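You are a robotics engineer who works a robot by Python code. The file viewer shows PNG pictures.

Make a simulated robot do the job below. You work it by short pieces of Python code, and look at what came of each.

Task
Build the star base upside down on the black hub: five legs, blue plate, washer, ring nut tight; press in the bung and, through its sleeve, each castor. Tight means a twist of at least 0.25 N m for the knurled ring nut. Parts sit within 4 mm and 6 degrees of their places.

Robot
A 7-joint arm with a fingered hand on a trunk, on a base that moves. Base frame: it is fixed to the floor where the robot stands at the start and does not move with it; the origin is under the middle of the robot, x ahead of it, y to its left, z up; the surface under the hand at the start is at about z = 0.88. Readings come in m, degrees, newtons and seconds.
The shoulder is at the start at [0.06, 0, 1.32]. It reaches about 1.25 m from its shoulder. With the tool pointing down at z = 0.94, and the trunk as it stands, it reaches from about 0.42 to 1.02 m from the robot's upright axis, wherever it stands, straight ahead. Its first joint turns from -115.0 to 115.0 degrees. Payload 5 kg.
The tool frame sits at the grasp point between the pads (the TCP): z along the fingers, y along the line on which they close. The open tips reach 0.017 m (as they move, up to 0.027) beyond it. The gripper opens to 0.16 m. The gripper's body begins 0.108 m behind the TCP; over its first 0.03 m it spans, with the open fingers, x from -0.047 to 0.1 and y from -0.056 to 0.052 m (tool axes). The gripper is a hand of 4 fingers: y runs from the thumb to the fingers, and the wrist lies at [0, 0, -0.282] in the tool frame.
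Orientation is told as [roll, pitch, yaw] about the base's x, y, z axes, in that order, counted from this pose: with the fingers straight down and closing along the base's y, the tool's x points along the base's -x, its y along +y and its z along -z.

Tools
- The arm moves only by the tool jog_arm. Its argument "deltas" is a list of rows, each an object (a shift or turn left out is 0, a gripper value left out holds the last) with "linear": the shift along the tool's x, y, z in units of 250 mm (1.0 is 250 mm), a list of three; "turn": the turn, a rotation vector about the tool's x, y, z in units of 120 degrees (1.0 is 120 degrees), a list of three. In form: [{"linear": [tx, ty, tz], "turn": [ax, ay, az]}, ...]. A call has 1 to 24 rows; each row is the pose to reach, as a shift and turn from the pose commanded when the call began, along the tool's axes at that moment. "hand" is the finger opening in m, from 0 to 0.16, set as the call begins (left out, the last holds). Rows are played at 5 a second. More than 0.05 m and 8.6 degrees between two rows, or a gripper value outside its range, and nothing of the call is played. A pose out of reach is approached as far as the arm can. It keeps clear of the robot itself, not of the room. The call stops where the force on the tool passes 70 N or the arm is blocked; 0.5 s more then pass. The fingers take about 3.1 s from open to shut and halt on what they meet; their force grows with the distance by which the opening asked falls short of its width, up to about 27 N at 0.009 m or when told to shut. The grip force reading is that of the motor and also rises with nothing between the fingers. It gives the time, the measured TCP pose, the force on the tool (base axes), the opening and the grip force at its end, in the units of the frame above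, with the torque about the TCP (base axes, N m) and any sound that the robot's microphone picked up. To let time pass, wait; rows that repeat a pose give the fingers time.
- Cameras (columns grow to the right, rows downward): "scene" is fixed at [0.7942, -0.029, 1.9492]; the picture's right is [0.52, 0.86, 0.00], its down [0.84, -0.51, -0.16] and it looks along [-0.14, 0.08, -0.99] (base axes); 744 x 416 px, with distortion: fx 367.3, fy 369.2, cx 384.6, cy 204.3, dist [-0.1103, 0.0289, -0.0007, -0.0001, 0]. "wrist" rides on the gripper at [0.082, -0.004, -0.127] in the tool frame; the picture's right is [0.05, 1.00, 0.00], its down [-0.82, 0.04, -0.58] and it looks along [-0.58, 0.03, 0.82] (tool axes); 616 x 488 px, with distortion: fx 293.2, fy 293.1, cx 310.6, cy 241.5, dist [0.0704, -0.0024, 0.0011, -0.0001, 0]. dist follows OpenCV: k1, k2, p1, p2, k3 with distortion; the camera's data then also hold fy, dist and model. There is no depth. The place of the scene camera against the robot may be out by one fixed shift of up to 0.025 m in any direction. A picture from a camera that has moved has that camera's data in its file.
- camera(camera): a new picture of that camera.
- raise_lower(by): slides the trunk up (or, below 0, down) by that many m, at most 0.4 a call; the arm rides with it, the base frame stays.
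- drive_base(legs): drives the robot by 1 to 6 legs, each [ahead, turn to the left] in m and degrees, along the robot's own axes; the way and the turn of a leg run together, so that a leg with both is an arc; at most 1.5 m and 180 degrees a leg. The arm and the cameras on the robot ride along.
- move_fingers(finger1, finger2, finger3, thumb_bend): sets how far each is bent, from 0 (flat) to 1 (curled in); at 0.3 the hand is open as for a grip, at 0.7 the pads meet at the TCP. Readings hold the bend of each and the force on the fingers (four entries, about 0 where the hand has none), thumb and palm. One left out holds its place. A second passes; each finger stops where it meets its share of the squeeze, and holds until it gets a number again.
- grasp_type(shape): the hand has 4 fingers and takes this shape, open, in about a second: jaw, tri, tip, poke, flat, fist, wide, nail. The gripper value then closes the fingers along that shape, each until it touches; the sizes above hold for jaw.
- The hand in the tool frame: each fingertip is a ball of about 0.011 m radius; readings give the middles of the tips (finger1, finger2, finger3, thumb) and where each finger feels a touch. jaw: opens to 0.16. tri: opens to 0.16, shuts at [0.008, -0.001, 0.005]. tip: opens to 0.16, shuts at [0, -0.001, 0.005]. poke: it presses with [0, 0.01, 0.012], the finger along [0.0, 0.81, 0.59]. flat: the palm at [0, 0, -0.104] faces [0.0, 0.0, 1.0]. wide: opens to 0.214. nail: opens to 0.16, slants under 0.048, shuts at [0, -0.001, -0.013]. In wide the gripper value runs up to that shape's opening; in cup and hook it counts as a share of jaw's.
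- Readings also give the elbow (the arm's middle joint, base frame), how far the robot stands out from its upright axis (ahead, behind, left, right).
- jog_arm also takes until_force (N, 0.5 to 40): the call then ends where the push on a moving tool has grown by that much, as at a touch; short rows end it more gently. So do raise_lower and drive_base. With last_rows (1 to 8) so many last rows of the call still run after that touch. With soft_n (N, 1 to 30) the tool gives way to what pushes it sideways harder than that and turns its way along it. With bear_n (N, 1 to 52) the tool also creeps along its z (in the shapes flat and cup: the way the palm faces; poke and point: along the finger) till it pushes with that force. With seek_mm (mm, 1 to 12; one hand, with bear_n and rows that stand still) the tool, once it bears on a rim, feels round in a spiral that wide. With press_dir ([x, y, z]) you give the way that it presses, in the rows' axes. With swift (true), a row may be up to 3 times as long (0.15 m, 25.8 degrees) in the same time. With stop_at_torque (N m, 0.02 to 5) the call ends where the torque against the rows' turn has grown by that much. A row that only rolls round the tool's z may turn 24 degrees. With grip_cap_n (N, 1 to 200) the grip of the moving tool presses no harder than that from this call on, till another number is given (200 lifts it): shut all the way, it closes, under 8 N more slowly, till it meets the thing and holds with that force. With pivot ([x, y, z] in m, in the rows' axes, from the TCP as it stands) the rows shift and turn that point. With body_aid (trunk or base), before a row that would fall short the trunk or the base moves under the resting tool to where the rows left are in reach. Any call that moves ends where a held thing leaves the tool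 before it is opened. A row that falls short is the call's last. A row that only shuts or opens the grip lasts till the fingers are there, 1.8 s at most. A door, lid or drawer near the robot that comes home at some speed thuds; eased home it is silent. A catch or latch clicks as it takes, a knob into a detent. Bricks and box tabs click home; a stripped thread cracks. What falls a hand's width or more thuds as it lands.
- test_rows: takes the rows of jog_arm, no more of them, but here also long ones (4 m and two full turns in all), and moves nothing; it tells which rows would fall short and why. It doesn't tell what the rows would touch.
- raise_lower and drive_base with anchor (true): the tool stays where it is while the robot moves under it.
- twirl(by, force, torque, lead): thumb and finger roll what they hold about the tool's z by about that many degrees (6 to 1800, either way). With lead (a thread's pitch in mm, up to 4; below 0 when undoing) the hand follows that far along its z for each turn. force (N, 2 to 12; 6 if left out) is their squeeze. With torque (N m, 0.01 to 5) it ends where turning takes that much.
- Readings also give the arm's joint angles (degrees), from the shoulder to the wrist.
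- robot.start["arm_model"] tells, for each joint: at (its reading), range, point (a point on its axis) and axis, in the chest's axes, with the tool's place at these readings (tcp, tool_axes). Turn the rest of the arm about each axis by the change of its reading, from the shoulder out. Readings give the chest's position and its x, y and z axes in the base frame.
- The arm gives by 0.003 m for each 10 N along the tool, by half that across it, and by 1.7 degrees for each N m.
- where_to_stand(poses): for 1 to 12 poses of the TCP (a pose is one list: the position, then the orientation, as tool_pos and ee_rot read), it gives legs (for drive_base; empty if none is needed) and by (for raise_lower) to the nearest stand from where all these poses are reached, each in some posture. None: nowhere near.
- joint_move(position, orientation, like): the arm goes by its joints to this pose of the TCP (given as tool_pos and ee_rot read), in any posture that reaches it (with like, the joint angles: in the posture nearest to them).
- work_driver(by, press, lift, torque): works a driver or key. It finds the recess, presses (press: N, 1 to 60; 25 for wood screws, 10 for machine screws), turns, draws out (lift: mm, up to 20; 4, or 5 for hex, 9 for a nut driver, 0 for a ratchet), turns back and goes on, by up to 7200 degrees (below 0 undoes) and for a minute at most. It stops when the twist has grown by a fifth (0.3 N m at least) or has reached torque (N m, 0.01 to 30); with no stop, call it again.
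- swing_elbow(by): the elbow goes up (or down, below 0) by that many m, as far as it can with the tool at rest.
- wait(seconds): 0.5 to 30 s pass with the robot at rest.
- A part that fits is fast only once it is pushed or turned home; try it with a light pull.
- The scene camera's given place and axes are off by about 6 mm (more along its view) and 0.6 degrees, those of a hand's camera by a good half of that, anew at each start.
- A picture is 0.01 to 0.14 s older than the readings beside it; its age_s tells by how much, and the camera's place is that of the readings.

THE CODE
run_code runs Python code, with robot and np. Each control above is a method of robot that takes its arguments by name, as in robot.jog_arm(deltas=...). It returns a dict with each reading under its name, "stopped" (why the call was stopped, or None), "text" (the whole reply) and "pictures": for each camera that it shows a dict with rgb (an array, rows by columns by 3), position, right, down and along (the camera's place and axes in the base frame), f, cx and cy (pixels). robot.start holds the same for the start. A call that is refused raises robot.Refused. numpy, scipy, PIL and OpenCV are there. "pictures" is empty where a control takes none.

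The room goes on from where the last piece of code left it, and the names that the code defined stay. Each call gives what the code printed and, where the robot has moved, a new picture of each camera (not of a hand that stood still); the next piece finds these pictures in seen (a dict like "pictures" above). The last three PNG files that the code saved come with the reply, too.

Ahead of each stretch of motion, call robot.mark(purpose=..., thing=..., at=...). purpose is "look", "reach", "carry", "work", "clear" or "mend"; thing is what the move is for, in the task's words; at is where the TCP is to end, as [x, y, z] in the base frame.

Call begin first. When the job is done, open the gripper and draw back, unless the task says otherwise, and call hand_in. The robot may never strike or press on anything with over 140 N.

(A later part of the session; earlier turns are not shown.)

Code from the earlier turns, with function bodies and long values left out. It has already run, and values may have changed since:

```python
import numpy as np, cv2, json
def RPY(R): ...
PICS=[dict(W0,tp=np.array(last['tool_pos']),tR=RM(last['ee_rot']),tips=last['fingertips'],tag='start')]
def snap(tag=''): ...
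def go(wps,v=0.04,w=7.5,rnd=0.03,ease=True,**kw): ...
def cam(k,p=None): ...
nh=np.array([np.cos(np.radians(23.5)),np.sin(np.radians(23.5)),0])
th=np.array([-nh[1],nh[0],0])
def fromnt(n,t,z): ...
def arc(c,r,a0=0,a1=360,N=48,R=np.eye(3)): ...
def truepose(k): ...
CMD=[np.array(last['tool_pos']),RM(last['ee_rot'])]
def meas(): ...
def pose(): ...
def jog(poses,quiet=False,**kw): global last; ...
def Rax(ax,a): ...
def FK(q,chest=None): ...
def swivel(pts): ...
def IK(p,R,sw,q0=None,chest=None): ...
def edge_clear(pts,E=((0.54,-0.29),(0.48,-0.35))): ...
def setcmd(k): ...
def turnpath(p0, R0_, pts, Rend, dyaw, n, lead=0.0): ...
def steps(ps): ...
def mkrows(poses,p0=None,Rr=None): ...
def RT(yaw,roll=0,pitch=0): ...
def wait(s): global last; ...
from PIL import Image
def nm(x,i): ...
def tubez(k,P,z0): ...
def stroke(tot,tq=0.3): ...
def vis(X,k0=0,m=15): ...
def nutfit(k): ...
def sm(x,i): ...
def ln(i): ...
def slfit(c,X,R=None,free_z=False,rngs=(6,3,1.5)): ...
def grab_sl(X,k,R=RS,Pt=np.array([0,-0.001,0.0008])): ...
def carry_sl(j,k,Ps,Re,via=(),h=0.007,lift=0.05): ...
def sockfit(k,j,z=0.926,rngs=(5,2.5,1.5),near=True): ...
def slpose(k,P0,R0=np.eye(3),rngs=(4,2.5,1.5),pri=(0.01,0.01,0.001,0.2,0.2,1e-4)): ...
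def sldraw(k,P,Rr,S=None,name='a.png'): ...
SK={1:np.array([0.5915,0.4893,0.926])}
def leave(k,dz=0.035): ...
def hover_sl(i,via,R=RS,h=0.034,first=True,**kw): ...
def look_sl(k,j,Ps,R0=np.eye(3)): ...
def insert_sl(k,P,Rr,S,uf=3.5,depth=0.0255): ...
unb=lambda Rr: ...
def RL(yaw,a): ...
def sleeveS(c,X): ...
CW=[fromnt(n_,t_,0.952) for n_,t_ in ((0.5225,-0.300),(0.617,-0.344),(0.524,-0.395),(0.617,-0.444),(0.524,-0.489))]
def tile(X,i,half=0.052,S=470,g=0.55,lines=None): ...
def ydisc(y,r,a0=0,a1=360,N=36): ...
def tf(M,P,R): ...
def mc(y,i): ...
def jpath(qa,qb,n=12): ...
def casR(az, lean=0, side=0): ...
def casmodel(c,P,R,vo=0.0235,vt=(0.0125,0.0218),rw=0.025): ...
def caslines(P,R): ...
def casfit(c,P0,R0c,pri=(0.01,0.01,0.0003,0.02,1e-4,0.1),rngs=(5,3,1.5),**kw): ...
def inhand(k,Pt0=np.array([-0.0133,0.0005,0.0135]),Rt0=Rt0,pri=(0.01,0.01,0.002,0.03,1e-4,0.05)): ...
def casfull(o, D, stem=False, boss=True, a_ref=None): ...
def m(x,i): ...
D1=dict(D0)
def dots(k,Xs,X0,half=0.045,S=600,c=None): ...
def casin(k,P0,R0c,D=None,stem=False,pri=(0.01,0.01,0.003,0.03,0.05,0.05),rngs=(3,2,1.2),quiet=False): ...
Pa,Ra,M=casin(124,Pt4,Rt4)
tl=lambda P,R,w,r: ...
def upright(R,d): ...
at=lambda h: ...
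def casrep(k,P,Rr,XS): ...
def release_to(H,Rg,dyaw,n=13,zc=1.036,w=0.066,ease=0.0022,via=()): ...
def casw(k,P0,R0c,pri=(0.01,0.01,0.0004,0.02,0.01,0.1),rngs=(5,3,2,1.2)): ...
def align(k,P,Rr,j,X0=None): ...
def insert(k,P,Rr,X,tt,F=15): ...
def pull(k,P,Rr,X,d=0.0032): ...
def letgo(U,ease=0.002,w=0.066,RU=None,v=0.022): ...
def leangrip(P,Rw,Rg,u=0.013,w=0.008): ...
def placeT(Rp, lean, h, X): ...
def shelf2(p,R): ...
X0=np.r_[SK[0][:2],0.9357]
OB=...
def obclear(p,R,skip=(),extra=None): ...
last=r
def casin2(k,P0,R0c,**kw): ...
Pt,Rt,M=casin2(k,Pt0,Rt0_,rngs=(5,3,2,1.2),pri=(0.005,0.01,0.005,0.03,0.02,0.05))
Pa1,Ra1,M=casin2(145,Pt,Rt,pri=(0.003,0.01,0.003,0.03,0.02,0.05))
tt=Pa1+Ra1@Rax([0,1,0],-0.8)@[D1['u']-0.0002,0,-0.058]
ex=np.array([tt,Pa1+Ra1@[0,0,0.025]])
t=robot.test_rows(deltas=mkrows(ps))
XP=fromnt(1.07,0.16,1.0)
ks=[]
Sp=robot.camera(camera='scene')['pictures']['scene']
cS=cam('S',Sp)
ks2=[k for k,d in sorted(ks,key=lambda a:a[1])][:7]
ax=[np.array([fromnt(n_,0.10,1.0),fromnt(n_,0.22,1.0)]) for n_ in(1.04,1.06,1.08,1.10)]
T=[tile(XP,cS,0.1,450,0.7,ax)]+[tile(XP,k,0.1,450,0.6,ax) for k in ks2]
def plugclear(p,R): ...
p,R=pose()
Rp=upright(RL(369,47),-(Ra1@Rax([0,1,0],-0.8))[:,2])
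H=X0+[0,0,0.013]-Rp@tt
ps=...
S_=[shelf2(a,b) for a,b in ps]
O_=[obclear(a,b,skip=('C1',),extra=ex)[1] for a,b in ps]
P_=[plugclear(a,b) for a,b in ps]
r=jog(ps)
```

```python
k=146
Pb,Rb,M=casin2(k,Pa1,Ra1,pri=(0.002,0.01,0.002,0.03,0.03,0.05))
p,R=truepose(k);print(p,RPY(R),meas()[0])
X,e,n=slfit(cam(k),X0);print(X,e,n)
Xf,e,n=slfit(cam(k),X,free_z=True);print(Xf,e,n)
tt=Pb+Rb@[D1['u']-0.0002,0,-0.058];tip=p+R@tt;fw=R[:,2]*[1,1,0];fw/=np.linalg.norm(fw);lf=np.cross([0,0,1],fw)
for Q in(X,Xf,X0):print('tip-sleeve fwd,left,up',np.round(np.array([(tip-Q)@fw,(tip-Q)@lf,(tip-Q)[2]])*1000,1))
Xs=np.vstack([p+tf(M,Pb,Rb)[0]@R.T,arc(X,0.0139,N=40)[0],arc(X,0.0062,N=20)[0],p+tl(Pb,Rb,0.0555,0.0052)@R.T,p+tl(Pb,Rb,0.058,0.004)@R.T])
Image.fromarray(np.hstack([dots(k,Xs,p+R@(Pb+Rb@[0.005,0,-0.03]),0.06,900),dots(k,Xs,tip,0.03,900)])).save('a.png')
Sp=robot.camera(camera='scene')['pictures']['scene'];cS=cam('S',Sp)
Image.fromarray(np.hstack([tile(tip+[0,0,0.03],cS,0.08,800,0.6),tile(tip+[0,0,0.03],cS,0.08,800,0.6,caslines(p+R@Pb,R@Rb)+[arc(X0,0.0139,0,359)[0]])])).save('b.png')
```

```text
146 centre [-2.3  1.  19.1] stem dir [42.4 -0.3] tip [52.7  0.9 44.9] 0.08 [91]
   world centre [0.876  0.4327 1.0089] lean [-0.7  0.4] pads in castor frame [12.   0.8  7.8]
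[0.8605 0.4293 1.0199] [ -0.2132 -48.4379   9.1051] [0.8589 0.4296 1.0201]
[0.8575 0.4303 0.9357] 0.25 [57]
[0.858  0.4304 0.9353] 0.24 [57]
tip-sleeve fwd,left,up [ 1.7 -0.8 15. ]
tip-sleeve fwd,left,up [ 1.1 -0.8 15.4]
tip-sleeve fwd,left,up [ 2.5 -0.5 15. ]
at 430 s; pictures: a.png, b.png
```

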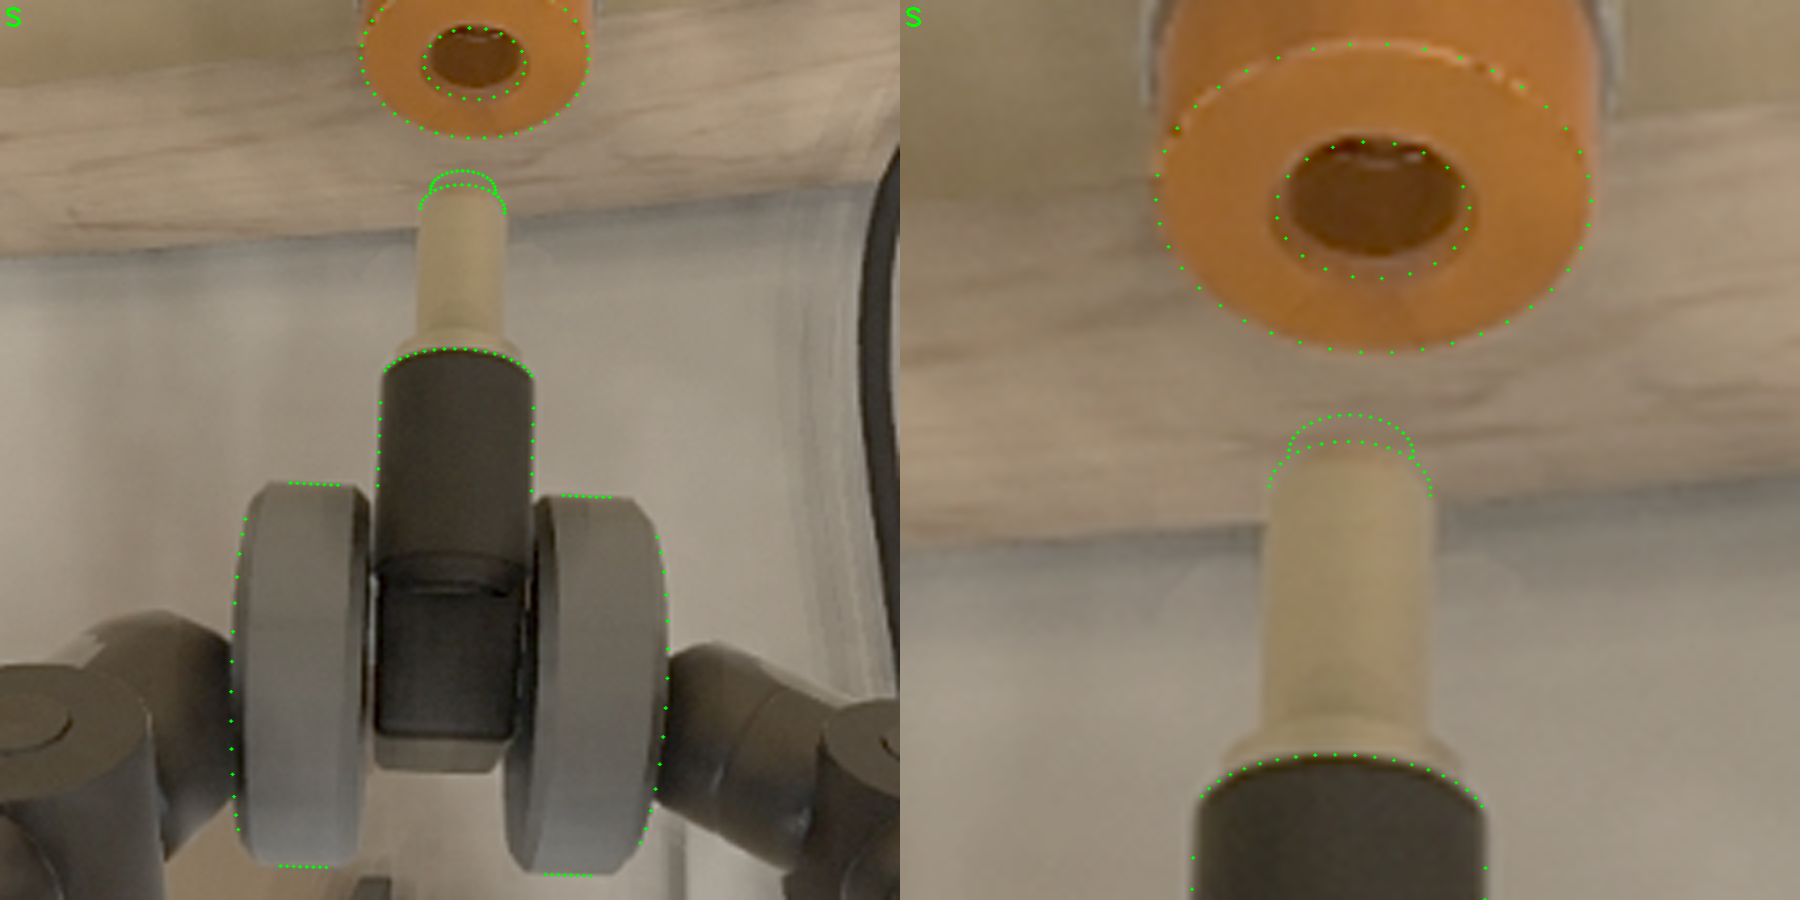

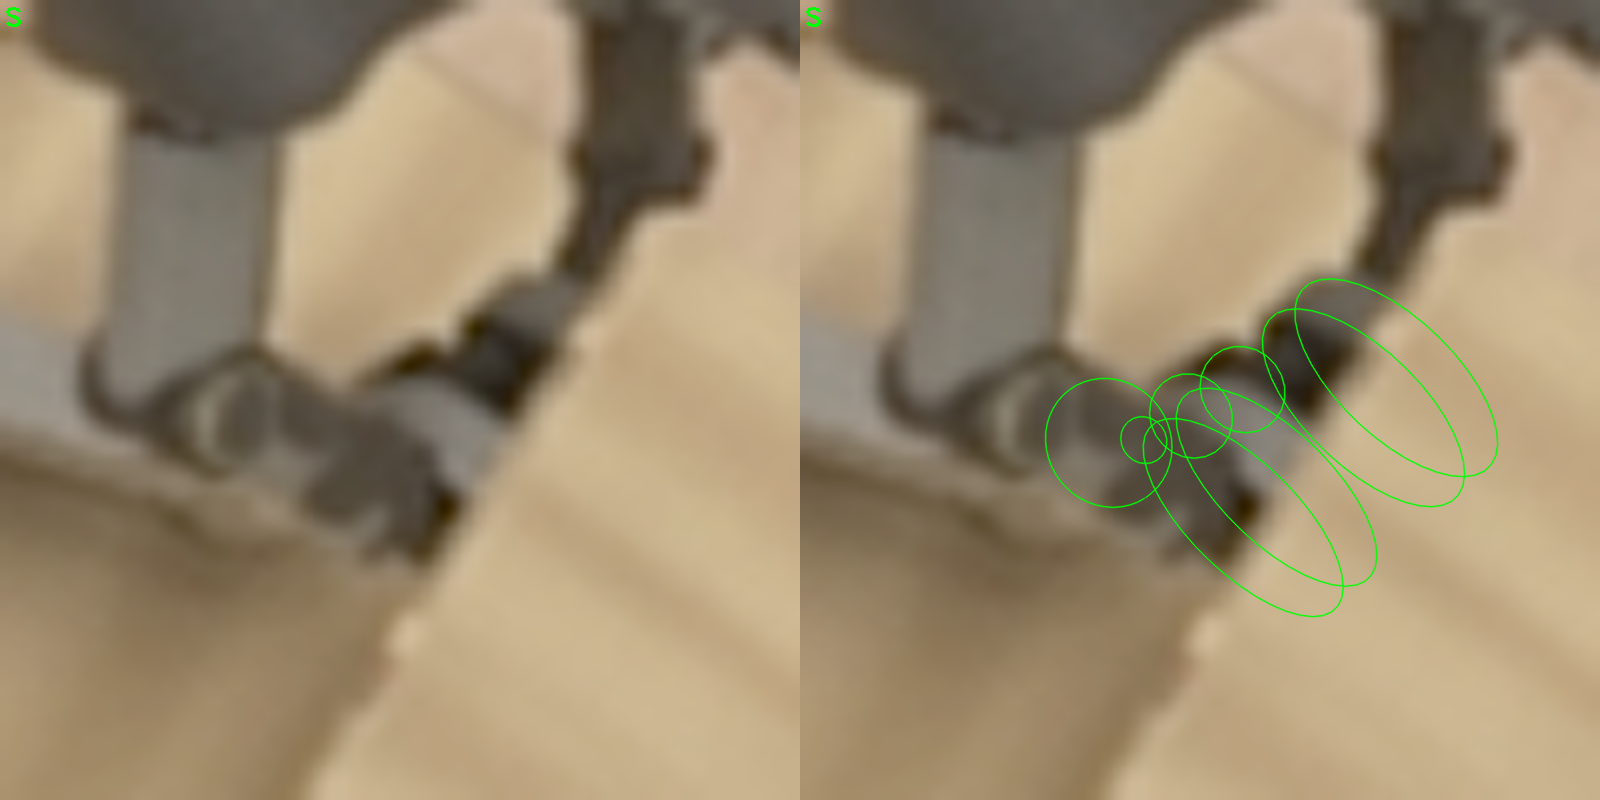

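```python
XS=(X+Xf)/2
setcmd(146);p,R=pose();Rn=upright(R,-Rb[:,2]);at=lambda h:XS+[0,0,h]-Rn@tt
robot.mark(purpose='work',thing='castor',at=[float(a) for a in at(-0.0235)])
r=jog([(at(h),Rn) for h in(0.012,0.008,0.004,0.001,-0.002,-0.005,-0.009,-0.013)],until_force=4);snap('C1 entering')
Pc,Rc_,M=casin2(147,Pb,Rb,pri=(0.002,0.01,0.002,0.03,0.03,0.05))
Image.fromarray(tile(XS+[0,0,0.01],147,0.035,800,0.7,[arc(XS,0.0139,0,359)[0]])).save('a.png')
if not r['stopped']:
    r=jog([(at(h),Rn) for h in [-0.017]+list(np.arange(-0.020,-0.038,-0.0018))],until_force=15);snap('C1 in')
    Pc,Rc_,M=casin2(148,Pc,Rc_,pri=(0.002,0.01,0.002,0.03,0.03,0.05))
    Image.fromarray(np.hstack([tile(XS+[0,0,0.01],k,0.035,800,0.7,[arc(XS,0.0139,0,359)[0]]) for k in(147,148)])).save('a.png')
```

```text
t=432.3 tool_pos=[0.8593, 0.4308, 0.9902] ee_rot=[0.4, -47.8, 8.7] wrist_force=[0.6, -0.1, -0.7] wrist_torque=[-0.02, 0.02, -0.01] width=0.0442 grip_force=27.0 finger forces=[0.0, 25.3, 0.0, 0.0, 25.3, 0.0] STOP: None
   ['touch: [-, [-0.0005, 0.025, 0.006], -, [-0.0002, -0.025, 0.0043]]', 'joint angles: [-31.6, 57.4, 3.1, 92.4, -127.5, 24.7, 55.3]', "joints allow a turn about the tool's z of: [180.0, -280.0]", 'stops so far: 1']
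   err mm [-0.5  1.4 -1.5]
pic 147 C1 entering
147 centre [-2.3  0.9 19.1] stem dir [42.5 -0.3] tip [52.7  0.9 44.8] 0.08 [91]
   world centre [0.874  0.4326 0.9805] lean [0.2 0. ] pads in castor frame [12.   0.8  7.8]
t=434.7 tool_pos=[0.8614, 0.4307, 0.982] ee_rot=[0.5, -48.4, 8.6] wrist_force=[2.0, 1.5, 2.7] wrist_torque=[0.03, 0.05, 0.04] width=0.0448 grip_force=26.7 finger forces=[0.0, 28.5, 0.1, 0.0, 26.7, 0.0] STOP: stopped in row 10: the force on the tool changed by as much as was asked; the commanded pose now lies on the row's line, as far along as the tool got
   ['touch: [-, [0.0001, 0.0255, 0.0055], -, [0.0, -0.024, 0.0034]]', 'joint angles: [-30.8, 58.5, 4.1, 92.1, -129.3, 26.0, 56.4]', "joints allow a turn about the tool's z of: [180.0, -280.0]", 'heard: snap', 'stops so far: 1', "stopped in row 10: the force on the tool changed by as much as was asked; the commanded pose now lies on the row's line, as far along as the tool got"]
   err mm [ 1.6  1.3 13.5]
pic 148 C1 in
148 centre [-2.2  1.3 18.9] stem dir [43.  -0.4] tip [53.1  1.2 43.8] 0.1 [87]
   world centre [0.8751 0.4333 0.971 ] lean [0.3 0.2] pads in castor frame [11.8  1.2  7.5]
at 435 s; pictures: scene, wrist, a.png
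```

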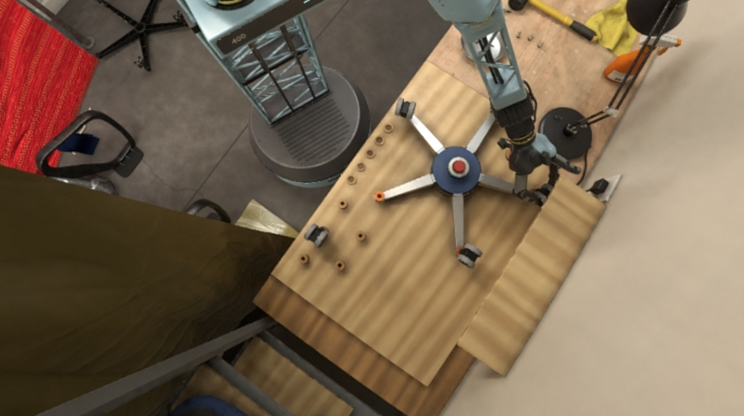

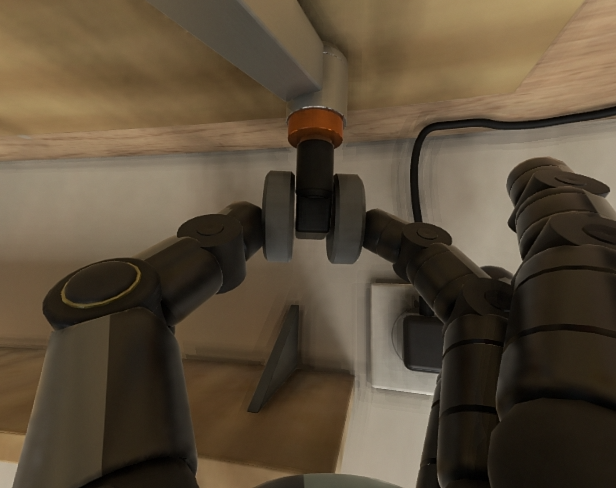

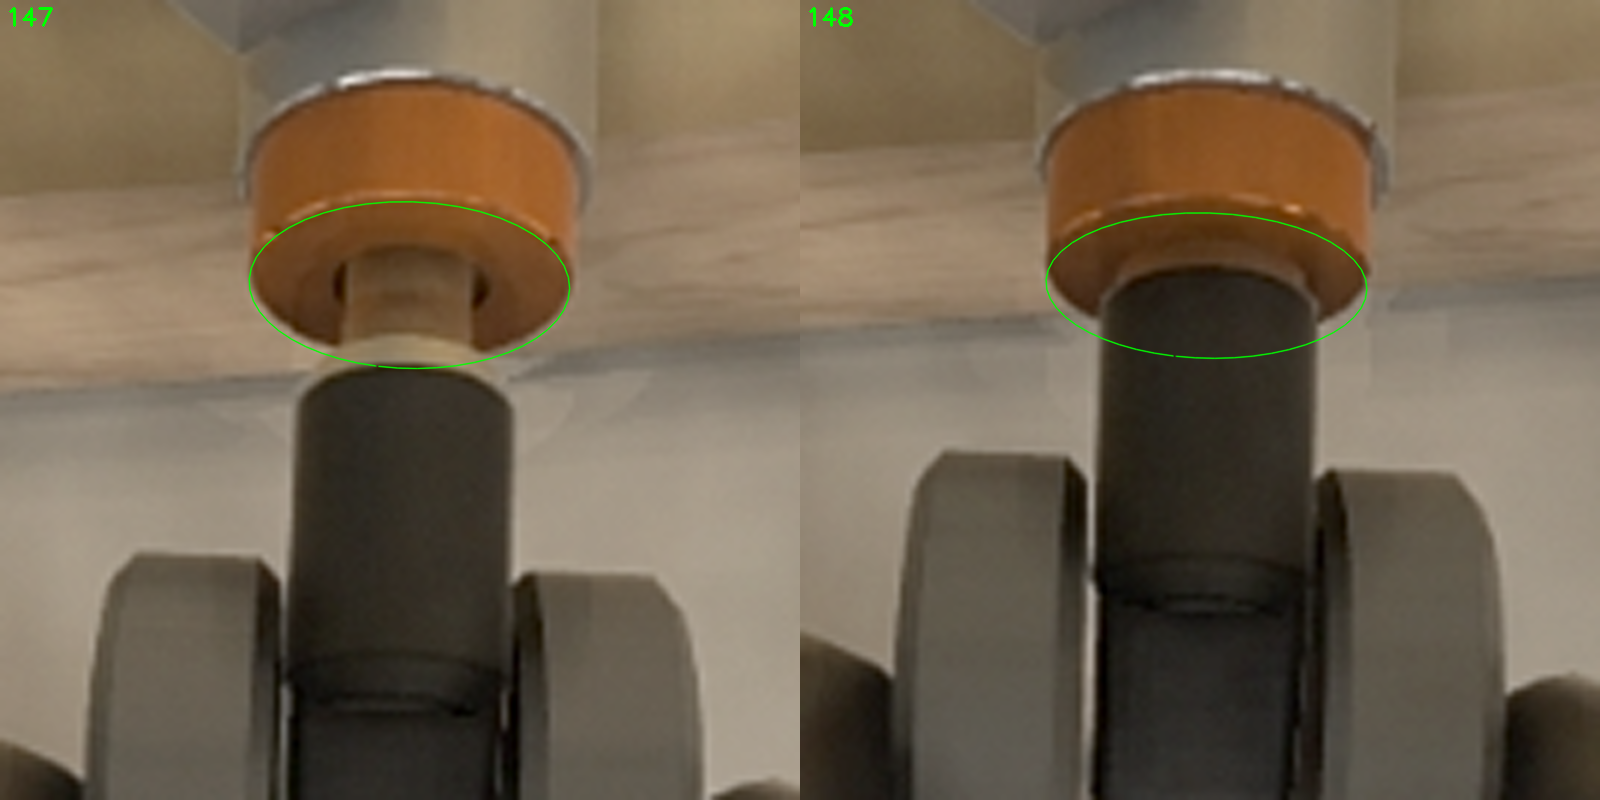

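```python
setcmd(148);p,R=pose()
r=jog([(p+[0,0,a],R) for a in (0.0012,0.0025,0.0038,0.0038,0.0038)]);snap('pulled');Pc,Rc_,M=casin2(149,Pc,Rc_,pri=(0.002,0.01,0.002,0.03,0.03,0.05))
Image.fromarray(np.hstack([tile(XS+[0,0,0.01],k,0.035,700,0.7) for k in(148,149)])).save('a.png')
OB['c0']=(0.875,0.433,0.996,0.03);OB.pop('C1',None)
P3,R3,az,Xs=casw(137,np.r_[CW[2][:2],0.95],casR(113.5,2))
Rg=RT(293.7);G=np.r_[CW[2][:2],0.9632]+th*0.013;H=G+[0,0,0.058]
p,R=pose()
for U in(p-R[:,2]*0.10,p-R[:,2]*0.11+[0,0,0.015]):
  qa,e=IK(U,R,-3,q0=last['joint angles'])
  for sw in(-5,5):
    qb,e=IK(H,Rg,sw,q0=[10,45,0,110,0,30,-30]);print(U.round(3),sw,qa.round(),qb.round(),edge_clear(FK(qb)[2]))
    F_=[FK(qa+(qb-qa)*s) for s in np.linspace(0,1,15)];print([obclear(*f[:2])[:2] for f in F_],[round(shelf2(*f[:2]),3) for f in F_[:6]],[round(float(f[0][2]),3) for f in F_])
print([(round(shelf2(p-R[:,2]*d,R),3),obclear(p-R[:,2]*d,R,skip=('c0',))[:2]) for d in np.linspace(0,0.11,6)])
```

```text
t=435.8 tool_pos=[0.86, 0.4294, 0.9823] ee_rot=[0.5, -47.4, 8.7] wrist_force=[2.6, 2.1, -5.0] wrist_torque=[0.06, 0.04, 0.04] width=0.0447 grip_force=27.3 finger forces=[0.0, 27.7, 0.0, 0.0, 26.1, 0.0] STOP: None
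   ['mean force: [2.38, 1.95, -4.14]', 'touch: [-, [0.0003, 0.0255, 0.0065], -, [0.0002, -0.0235, 0.0032]]', 'joint angles: [-31.1, 58.2, 3.6, 92.0, -127.9, 24.8, 55.2]', "joints allow a turn about the tool's z of: [180.0, -280.0]", 'stops so far: 1']
   err mm [ 0.1 -0.  -3.4]
pic 149 pulled
149 centre [-2.3  1.4 19.2] stem dir [42.7 -0.4] tip [52.8  1.2 44.6] 0.14 [88]
   world centre [0.8758 0.4333 0.9723] lean [0.5 0.1] pads in castor frame [12.1  1.2  7.8]
cas [ 0.6385 -0.154   0.95  ] nt [ 0.5242 -0.3958  0.95  ] az 114.0 d [ 0.5 -0.7 -0. ] 0.08 [35]
[0.786 0.417 1.052] -5 [ -33.   47.    4.  106. -129.   28.   60.] [ 21.  38.   8. 115. -11.  28. -28.] [0.158, 0.224]
[('c0', 0.073), ('c0', 0.059), ('c0', 0.052), ('c4', 0.067), ('c4', 0.056), ('c4', 0.053), ('c4', 0.042), ('c4', 0.047), ('c4', 0.081), ('C3', 0.064), ('C3', 0.037), ('C3', 0.028), ('C3', 0.027), ('C3', 0.028), ('C3', 0.029)] [0.106, 0.063, 0.015, 0.028, 0.046, 0.069] [1.052, 1.049, 1.044, 1.04, 1.035, 1.031, 1.026, 1.022, 1.019, 1.016, 1.015, 1.015, 1.015, 1.018, 1.021]
[0.786 0.417 1.052] 5 [ -33.   47.    4.  106. -129.   28.   60.] [  7.  38.  -8. 115.  11.  28. -47.] [0.172, 0.25]
[('c0', 0.073), ('c0', 0.061), ('c0', 0.056), ('c4', 0.071), ('c4', 0.056), ('c4', 0.046), ('c4', 0.034), ('c4', 0.058), ('C3', 0.082), ('C3', 0.051), ('C3', 0.033), ('C3', 0.029), ('C3', 0.029), ('C3', 0.029), ('C3', 0.029)] [0.106, 0.06, 0.022, 0.039, 0.061, 0.087] [1.052, 1.048, 1.044, 1.039, 1.034, 1.029, 1.025, 1.021, 1.018, 1.016, 1.014, 1.014, 1.015, 1.017, 1.021]
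[0.779 0.416 1.074] -5 [ -33.   45.    4.  107. -127.   28.   58.] [ 21.  38.   8. 115. -11.  28. -28.] [0.158, 0.224]
[('c1', 0.092), ('c0', 0.078), ('c0', 0.065), ('c4', 0.081), ('c4', 0.069), ('c4', 0.063), ('c4', 0.055), ('c4', 0.056), ('c4', 0.084), ('C3', 0.069), ('C3', 0.042), ('C3', 0.031), ('C3', 0.03), ('C3', 0.029), ('C3', 0.029)] [0.118, 0.067, 0.019, 0.029, 0.045, 0.067] [1.074, 1.068, 1.062, 1.056, 1.05, 1.043, 1.037, 1.032, 1.027, 1.023, 1.02, 1.019, 1.018, 1.019, 1.021]
[0.779 0.416 1.074] 5 [ -33.   45.    4.  107. -127.   28.   58.] [  7.  38.  -8. 115.  11.  28. -47.] [0.172, 0.25]
[('c1', 0.092), ('c0', 0.079), ('c0', 0.067), ('c4', 0.085), ('c4', 0.068), ('c4', 0.061), ('c4', 0.047), ('c4', 0.063), ('C3', 0.087), ('C3', 0.057), ('C3', 0.038), ('C3', 0.033), ('C3', 0.031), ('C3', 0.03), ('C3', 0.029)] [0.118, 0.064, 0.023, 0.036, 0.058, 0.084] [1.074, 1.068, 1.061, 1.055, 1.048, 1.042, 1.036, 1.031, 1.026, 1.022, 1.019, 1.018, 1.018, 1.019, 1.021]
[(0.032, ('c1', 0.069)), (0.048, ('c1', 0.061)), (0.066, ('c1', 0.06)), (0.086, ('c1', 0.066)), (0.098, ('c1', 0.073)), (0.113, ('c1', 0.08))]
at 436 s; pictures: scene, wrist, a.png
```

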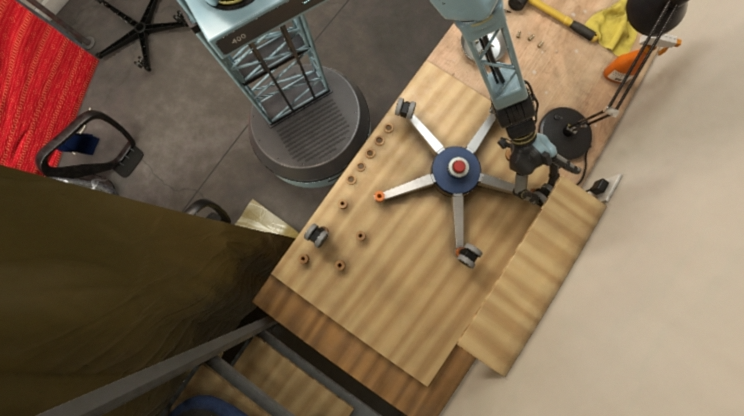

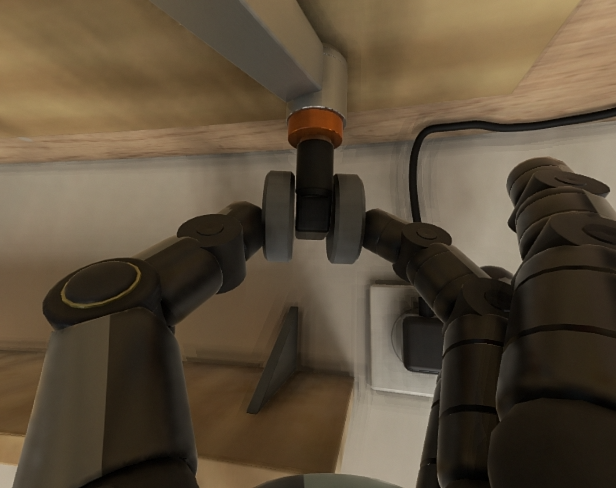

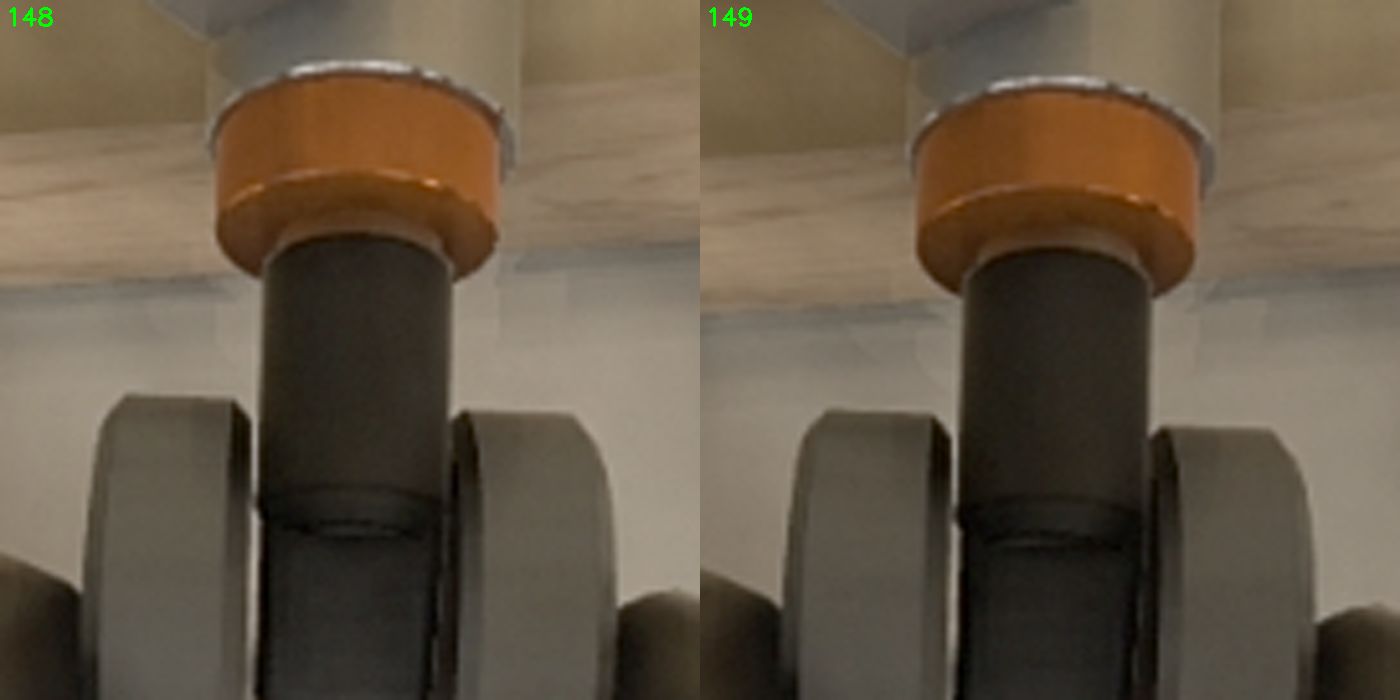

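```python
p,R=pose();p=p-[0,0,0.002]
ps=[(p,R)]*4+[(p-R[:,2]*d,R) for d in(0.008,0.025)]
ps+=turnpath(ps[-1][0],R,[p-R[:,2]*0.125,np.array([0.72,0.25,1.07]),H+[0,0.02,0.012],H],Rg,293.7-368.7,18,lead=0.12);print(steps(ps),len(ps))
S_=[shelf2(a,b) for a,b in ps];O_=[obclear(a,b,skip=('c0',) if i<8 else ())[:2] for i,(a,b) in enumerate(ps)];print(np.round(S_,3),O_)
q=np.array(last['joint angles']);J=[]
for a,b in ps[4:]:
    q,e=IK(a,b,0,q0=q);J.append(q.round().astype(int)[4:].tolist())
print(J)
print(robot.test_rows(deltas=mkrows(ps))['text'][:200])
```

```text
(np.float64(0.04199774963058969), np.float64(6.197723110521236)) 24
[0.032 0.032 0.032 0.032 0.038 0.051 0.063 0.09  0.111 0.112 0.084 0.07  0.08  0.096 0.113 0.13  0.149 0.17  0.192 0.216 0.242 0.267 0.288 0.298] [('c1', 0.069), ('c1', 0.069), ('c1', 0.069), ('c1', 0.069), ('c1', 0.065), ('c1', 0.06), ('c1', 0.059), ('c1', 0.067), ('c1', 0.08), ('c1', 0.092), ('bung', 0.086), ('bung', 0.082), ('bung', 0.084), ('bung', 0.078), ('bung', 0.064), ('bung', 0.063), ('bung', 0.075), ('bung', 0.096), ('C3', 0.121), ('C3', 0.088), ('C3', 0.061), ('C3', 0.047), ('C3', 0.038), ('C3', 0.029)]
[[-131, 24, 61], [-131, 25, 62], [-132, 25, 62], [-131, 26, 63], [-127, 26, 61], [-115, 25, 54], [-106, 24, 48], [-97, 23, 42], [-88, 23, 36], [-79, 22, 29], [-70, 21, 23], [-61, 21, 16], [-51, 20, 8], [-42, 20, 0], [-32, 21, -9], [-23, 22, -17], [-15, 23, -25], [-7, 25, -31], [-2, 27, -36], [0, 27, -38]]
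every row is in reach
fingertips at the last pose, as now bent (base frame): [[0.71, -0.074, 1.019], [0.662, -0.128, 1.017], [0.738, -0.127, 1.021], [0.601, -0.154, 1.021]]
at 436 s; pictures: scene, wrist
```

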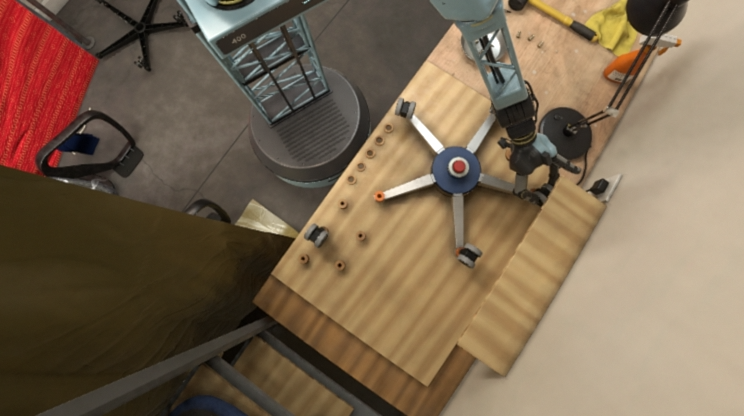

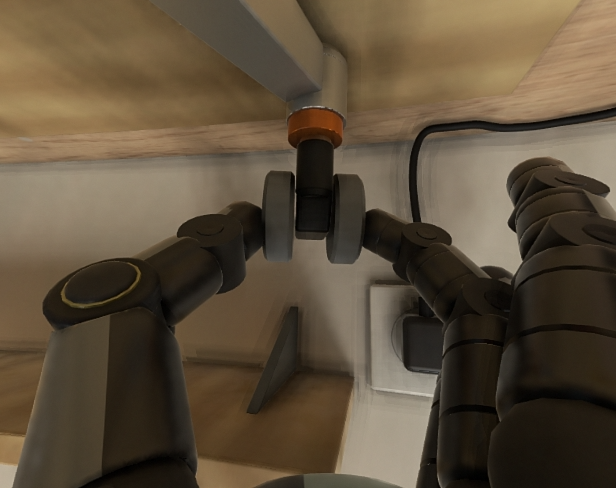

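```python
robot.mark(purpose='clear',thing='castor',at=[float(a) for a in ps[0][0]])
r=jog(ps[:3],hand=0.066);print(r['fingertips']);assert r['grip_force']<2
CMD[0],CMD[1]=ps[0][0].copy(),ps[0][1]
robot.mark(purpose='reach',thing='castor',at=[float(a) for a in G])
r=jog(ps[4:]);snap('over C3');k=len(PICS)-1;print(swivel(FK(last['joint angles'])[2]),edge_clear(FK(last['joint angles'])[2]))
P3,R3,az,Xs=casw(k,np.r_[CW[2][:2],0.95],casR(113.8,2));P3,R3,az,Xs=casw(k,P3,R3,rngs=(4,2,1.2))
Image.fromarray(dots(k,Xs,P3-[0,0,0.01])).save('a.png')
```

```text
t=436.9 tool_pos=[0.8583, 0.4292, 0.9817] ee_rot=[0.4, -47.7, 8.6] wrist_force=[-0.5, -0.1, 0.1] wrist_torque=[0.03, 0.04, -0.02] width=0.0591 grip_force=0.0 finger forces=[0.0, 0.0, 0.1, 0.0, 0.1, 0.0] STOP: None
   ['mean force: [0.41, 0.78, 0.2]', 'joint angles: [-31.0, 58.2, 3.7, 92.0, -128.0, 25.1, 55.3]', "joints allow a turn about the tool's z of: [180.0, -280.0]", 'stops so far: 1']
   err mm [-1.6 -0.2 -2. ]
[[0.0295, 0.1073, -0.002], [-0.0002, 0.0411, 0.0061], [-0.0304, 0.1074, -0.0009], [0.0, -0.0423, 0.0043]]
t=441.5 tool_pos=[0.6307, -0.1422, 1.0231] ee_rot=[-0.6, 0.0, -66.6] wrist_force=[0.2, 1.1, 0.0] wrist_torque=[-0.06, -0.01, 0.01] width=0.0659 grip_force=0.0 finger forces=[0.1, 0.0, 0.0, 0.0, 0.0, 0.1] STOP: None
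   ['joint angles: [31.0, 39.7, 21.5, 114.7, -27.7, 31.1, -13.3]', "joints allow a turn about the tool's z of: [260.0, -190.0]", 'stops so far: 1']
   err mm [-2.2 -0.8  1.9]
pic 150 over C3
-13.551470433056203 [0.14, 0.194]
cas [ 0.6376 -0.1551  0.9499] nt [ 0.5229 -0.3965  0.9499] az 114.0 d [-0.4 -1.8 -0.1] 0.09 [86]
cas [ 0.6376 -0.1552  0.9499] nt [ 0.5229 -0.3965  0.9499] az 114.0 d [ 0. -0. -0.] 0.09 [86]
at 441 s; pictures: scene, wrist, a.png
```

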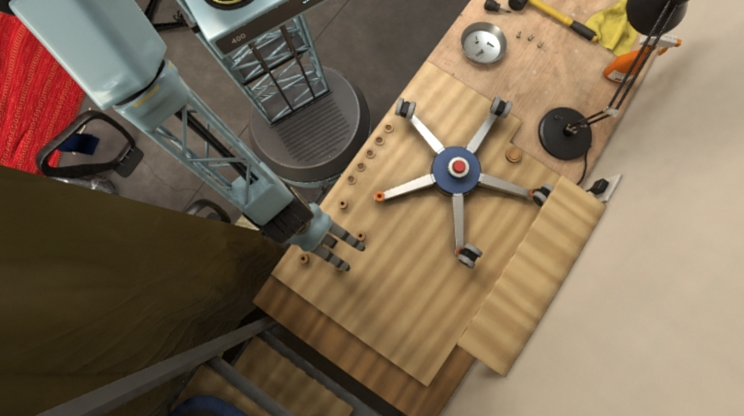

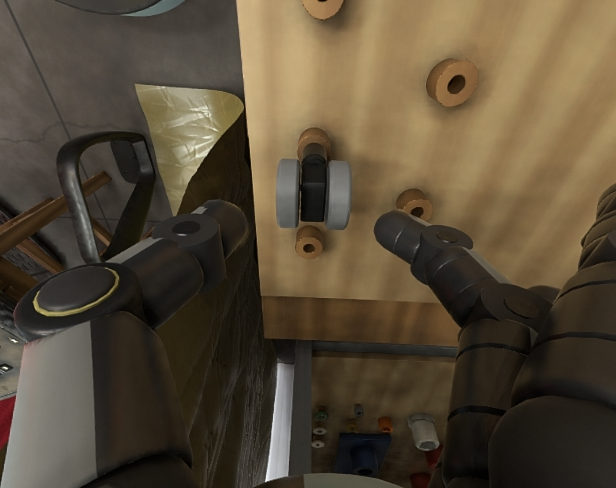

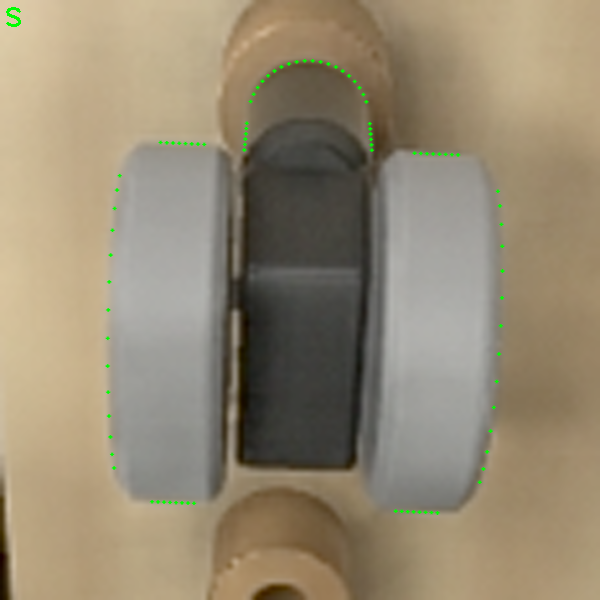

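```python
setcmd(150)
Rg=RT(az+180);G=P3+R3@np.array([0.013,0,0]);G[2]=0.9632;G=G-Rg[:,1]*0.0002;print(G,pose()[0])
r=go([(G+[0,0,0.035],Rg),(G,Rg)],v=0.02,until_force=5)
snap('at C3');Pt,Rt,M=casin(151,Pa,Ra,rngs=(5,3,2,1.2));print(edge_clear(FK(last['joint angles'])[2]))
```

```text
[ 0.6322 -0.1434  0.9632] [ 0.6294 -0.1428  1.0238]
t=444.3 tool_pos=[0.6347, -0.1433, 0.9633] ee_rot=[0.0, 0.0, -65.9] wrist_force=[-0.1, -0.1, 0.1] wrist_torque=[0.02, 0.03, -0.02] width=0.0659 grip_force=0.0 finger forces=[0.0, 0.0, 0.0, 0.0, 0.0, 0.0] STOP: None
   ['joint angles: [28.2, 45.4, 17.6, 113.9, -30.4, 25.1, -11.7]', "joints allow a turn about the tool's z of: [270.0, -190.0]", 'stops so far: 1']
   err mm [2.5 0.1 0.1]
pic 151 at C3
151 centre [-12.3   0.4  13.1] stem dir [2.1 0.1] tip [ 7.6  0.4 70.5] 0.17 [91]
[0.135, 0.188]
at 444 s; pictures: scene, wrist
```

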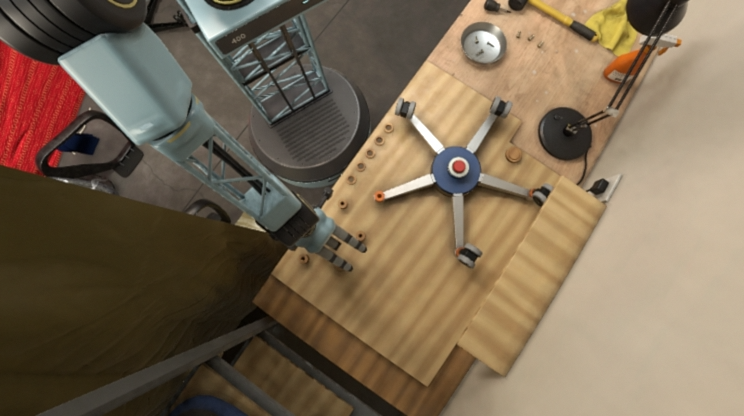

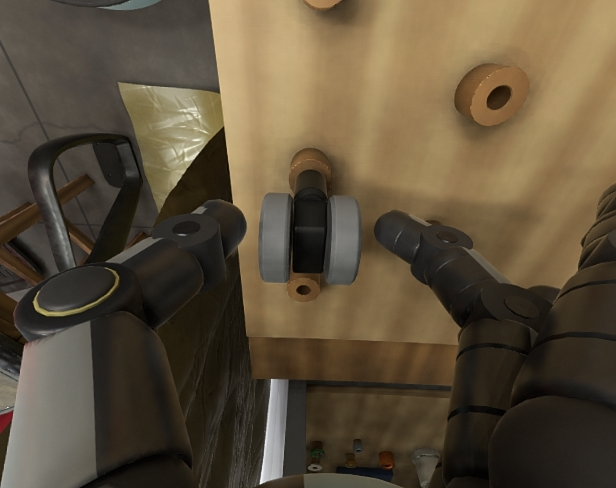

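```python
setcmd(151);p,R=pose()
r=jog([(p,R)],hand=0.0);print(r['fingertips'])
if r['grip_force']<22: r=wait(0.6)
assert r['grip_force']>22 and 0.04<r['width']<0.05
snap('C3 gripped');Pa3,Ra3,M=casin(152,Pt,Rt)
p,R=pose();Rp=RL(298,2.6)
H=np.r_[SK[3][:2],0.9357+0.02]-Rp@np.array([0.008,0.0,0.0704])
robot.mark(purpose='carry',thing='castor',at=[float(a) for a in H-[0,0,0.044]])
ps=[(p+[0,0,d],R) for d in(0.005,0.014,0.026)]
ps+=turnpath(ps[-1][0],R,[p+[0,0,0.068],H+[0,0,0.004],H],Rp,298-294,9,lead=0.05);print(steps(ps))
r=jog(ps);snap('C3 over j3')
Pb,Rb,XS,tipt=align(153,Pa3,Ra3,3)
```

```text
t=446.0 tool_pos=[0.6345, -0.1432, 0.963] ee_rot=[0.0, 0.0, -65.9] wrist_force=[-0.2, 0.1, -0.7] wrist_torque=[-0.01, 0.0, -0.01] width=0.0457 grip_force=26.7 finger forces=[0.1, 24.7, 0.1, 0.0, 24.5, 0.0] STOP: None
   ['mean force: [0.12, 0.14, -0.11]', 'touch: [-, [-0.0009, 0.0251, 0.0063], -, [0.0, -0.0255, 0.0035]]', 'joint angles: [28.2, 45.4, 17.6, 113.9, -30.5, 25.1, -11.7]', "joints allow a turn about the tool's z of: [270.0, -190.0]", 'stops so far: 1']
   err mm [ 2.4 -0.2  1.2]
[[0.0297, 0.1126, -0.0053], [0.0002, 0.032, 0.0054], [-0.0301, 0.1088, -0.0021], [0.0004, -0.0351, 0.0035]]
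pic 152 C3 gripped
152 centre [-12.4   0.6  12.4] stem dir [2.1 0.1] tip [ 7.6  0.6 69.7] 0.09 [88]
(np.float64(0.03179451301914576), np.float64(0.6595081902294976))
t=449.1 tool_pos=[0.6366, 0.0474, 1.0278] ee_rot=[0.0, -2.6, -61.9] wrist_force=[0.1, 0.6, -0.9] wrist_torque=[0.02, -0.02, 0.02] width=0.0456 grip_force=27.4 finger forces=[0.1, 24.7, 0.0, 0.0, 24.8, 0.0] STOP: None
   ['touch: [-, [0.0002, 0.0251, 0.0059], -, [-0.0002, -0.0252, 0.003]]', 'joint angles: [9.8, 37.7, 19.1, 117.4, -30.0, 28.7, 3.9]', "joints allow a turn about the tool's z of: [250.0, -210.0]", 'stops so far: 1']
   err mm [1.8 2.1 1.4]
pic 153 C3 over j3
153 centre [-12.4   0.5  12.5] stem dir [ 2.5 -0.5] tip [ 7.8  0.  69.7] 0.09 [90]
153 centre [-12.4   0.5  12.5] stem dir [ 2.5 -0.5] tip [ 7.9 -0.  69.7] 0.07 [91]
sleeve [0.6327 0.0495 0.9357] 0.24 [46]
tip-sleeve [ 0.1  0.  22.2] tool [ -1.    0.1 -22.2] lean [0.4 0.4]
at 449 s; pictures: scene, wrist, a.png
```

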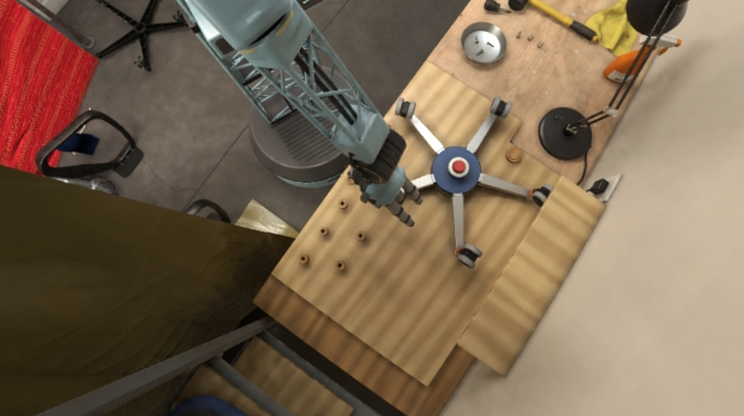

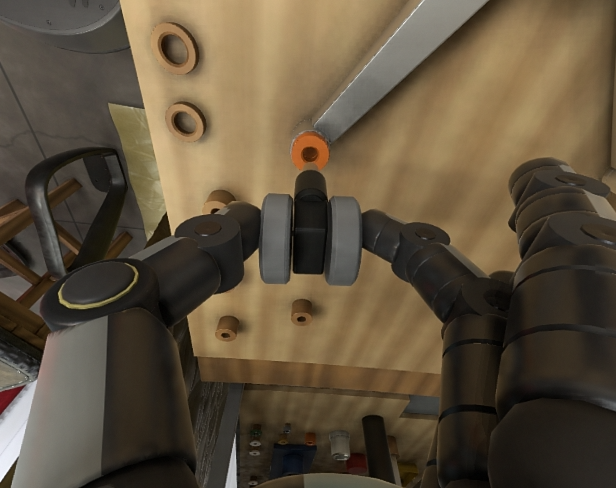

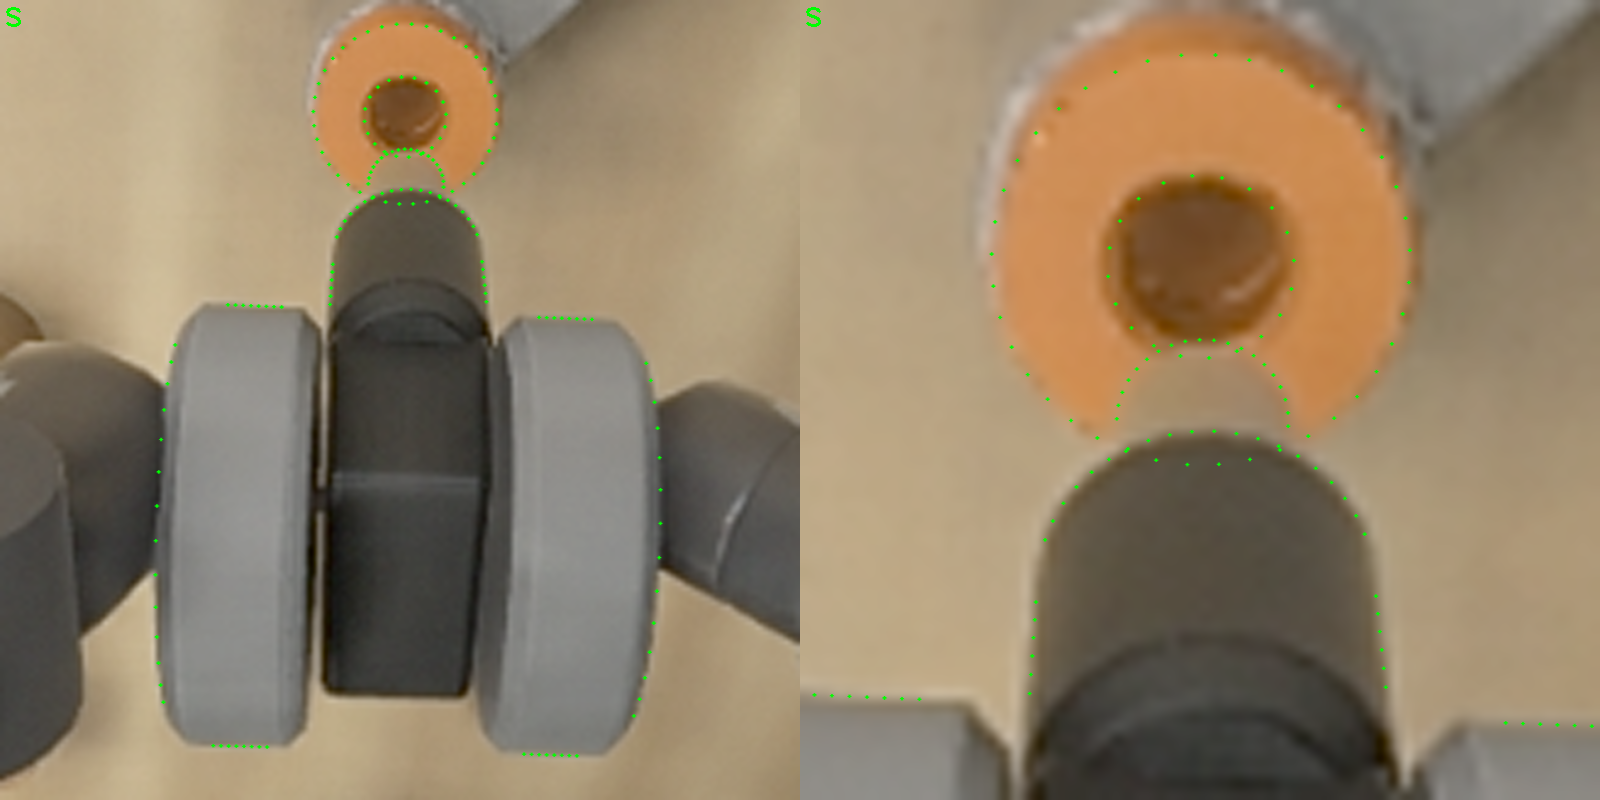

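```python
Pc,Rc_=insert(153,Pb,Rb,XS,tipt)
if 'snap' in last['text']:
    Pc,Rc_=pull(154,Pc,Rc_,XS,d=0.004)
    Image.fromarray(np.hstack([tile(XS,k,0.035,800,0.7) for k in(154,155)])).save('a.png')
```

```text
t=453.0 tool_pos=[0.6367, 0.0466, 0.9826] ee_rot=[0.4, -2.3, -61.8] wrist_force=[-0.7, -1.0, 3.4] wrist_torque=[0.02, -0.02, -0.01] width=0.046 grip_force=27.5 finger forces=[0.0, 27.5, 0.0, 0.0, 28.1, 0.1] STOP: stopped in row 17: the force on the tool changed by as much as was asked; the commanded pose now lies on the row's line, as far along as the tool got
   ['touch: [-, [0.0, 0.0261, 0.0064], -, [0.0001, -0.0245, 0.0029]]', 'joint angles: [7.5, 41.8, 15.8, 117.3, -31.9, 23.8, 5.6]', "joints allow a turn about the tool's z of: [250.0, -210.0]", 'heard: snap', 'stops so far: 1', "stopped in row 17: the force on the tool changed by as much as was asked; the commanded pose now lies on the row's line, as far along as the tool got"]
   err mm [ 2.3  1.4 12.3]
pic 154 castor in
154 centre [-12.4   0.8  12. ] stem dir [ 2.6 -0.7] tip [ 8.   0.1 69.1] 0.11 [90]
   wheel centre [0.6417 0.0316 0.9714] stem lean [ 0.4 -0.1] tcp [0.6348 0.0425 0.9829]
t=454.0 tool_pos=[0.6353, 0.045, 0.9832] ee_rot=[0.5, -2.4, -61.9] wrist_force=[0.7, -0.6, -8.2] wrist_torque=[0.03, -0.06, 0.0] width=0.0457 grip_force=27.2 finger forces=[0.0, 25.8, 0.0, 0.0, 26.1, 0.0] STOP: None
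   ['mean force: [0.5, -0.05, -7.45]', 'touch: [-, [0.0, 0.025, 0.0065], -, [0.0001, -0.025, 0.0032]]', 'joint angles: [7.5, 41.7, 15.8, 117.4, -31.8, 23.9, 5.6]', "joints allow a turn about the tool's z of: [250.0, -210.0]", 'stops so far: 1']
   err mm [ 0.5  2.5 -3.7]
pic 155 pulled
155 centre [-12.4   0.6  12.5] stem dir [ 2.3 -0.7] tip [ 7.8 -0.1 69.7] 0.08 [89]
   wheel centre [0.6405 0.0352 0.9719] stem lean [0.2 0.1] tcp [0.6338 0.0462 0.9839]
at 454 s; pictures: scene, wrist, a.png
```

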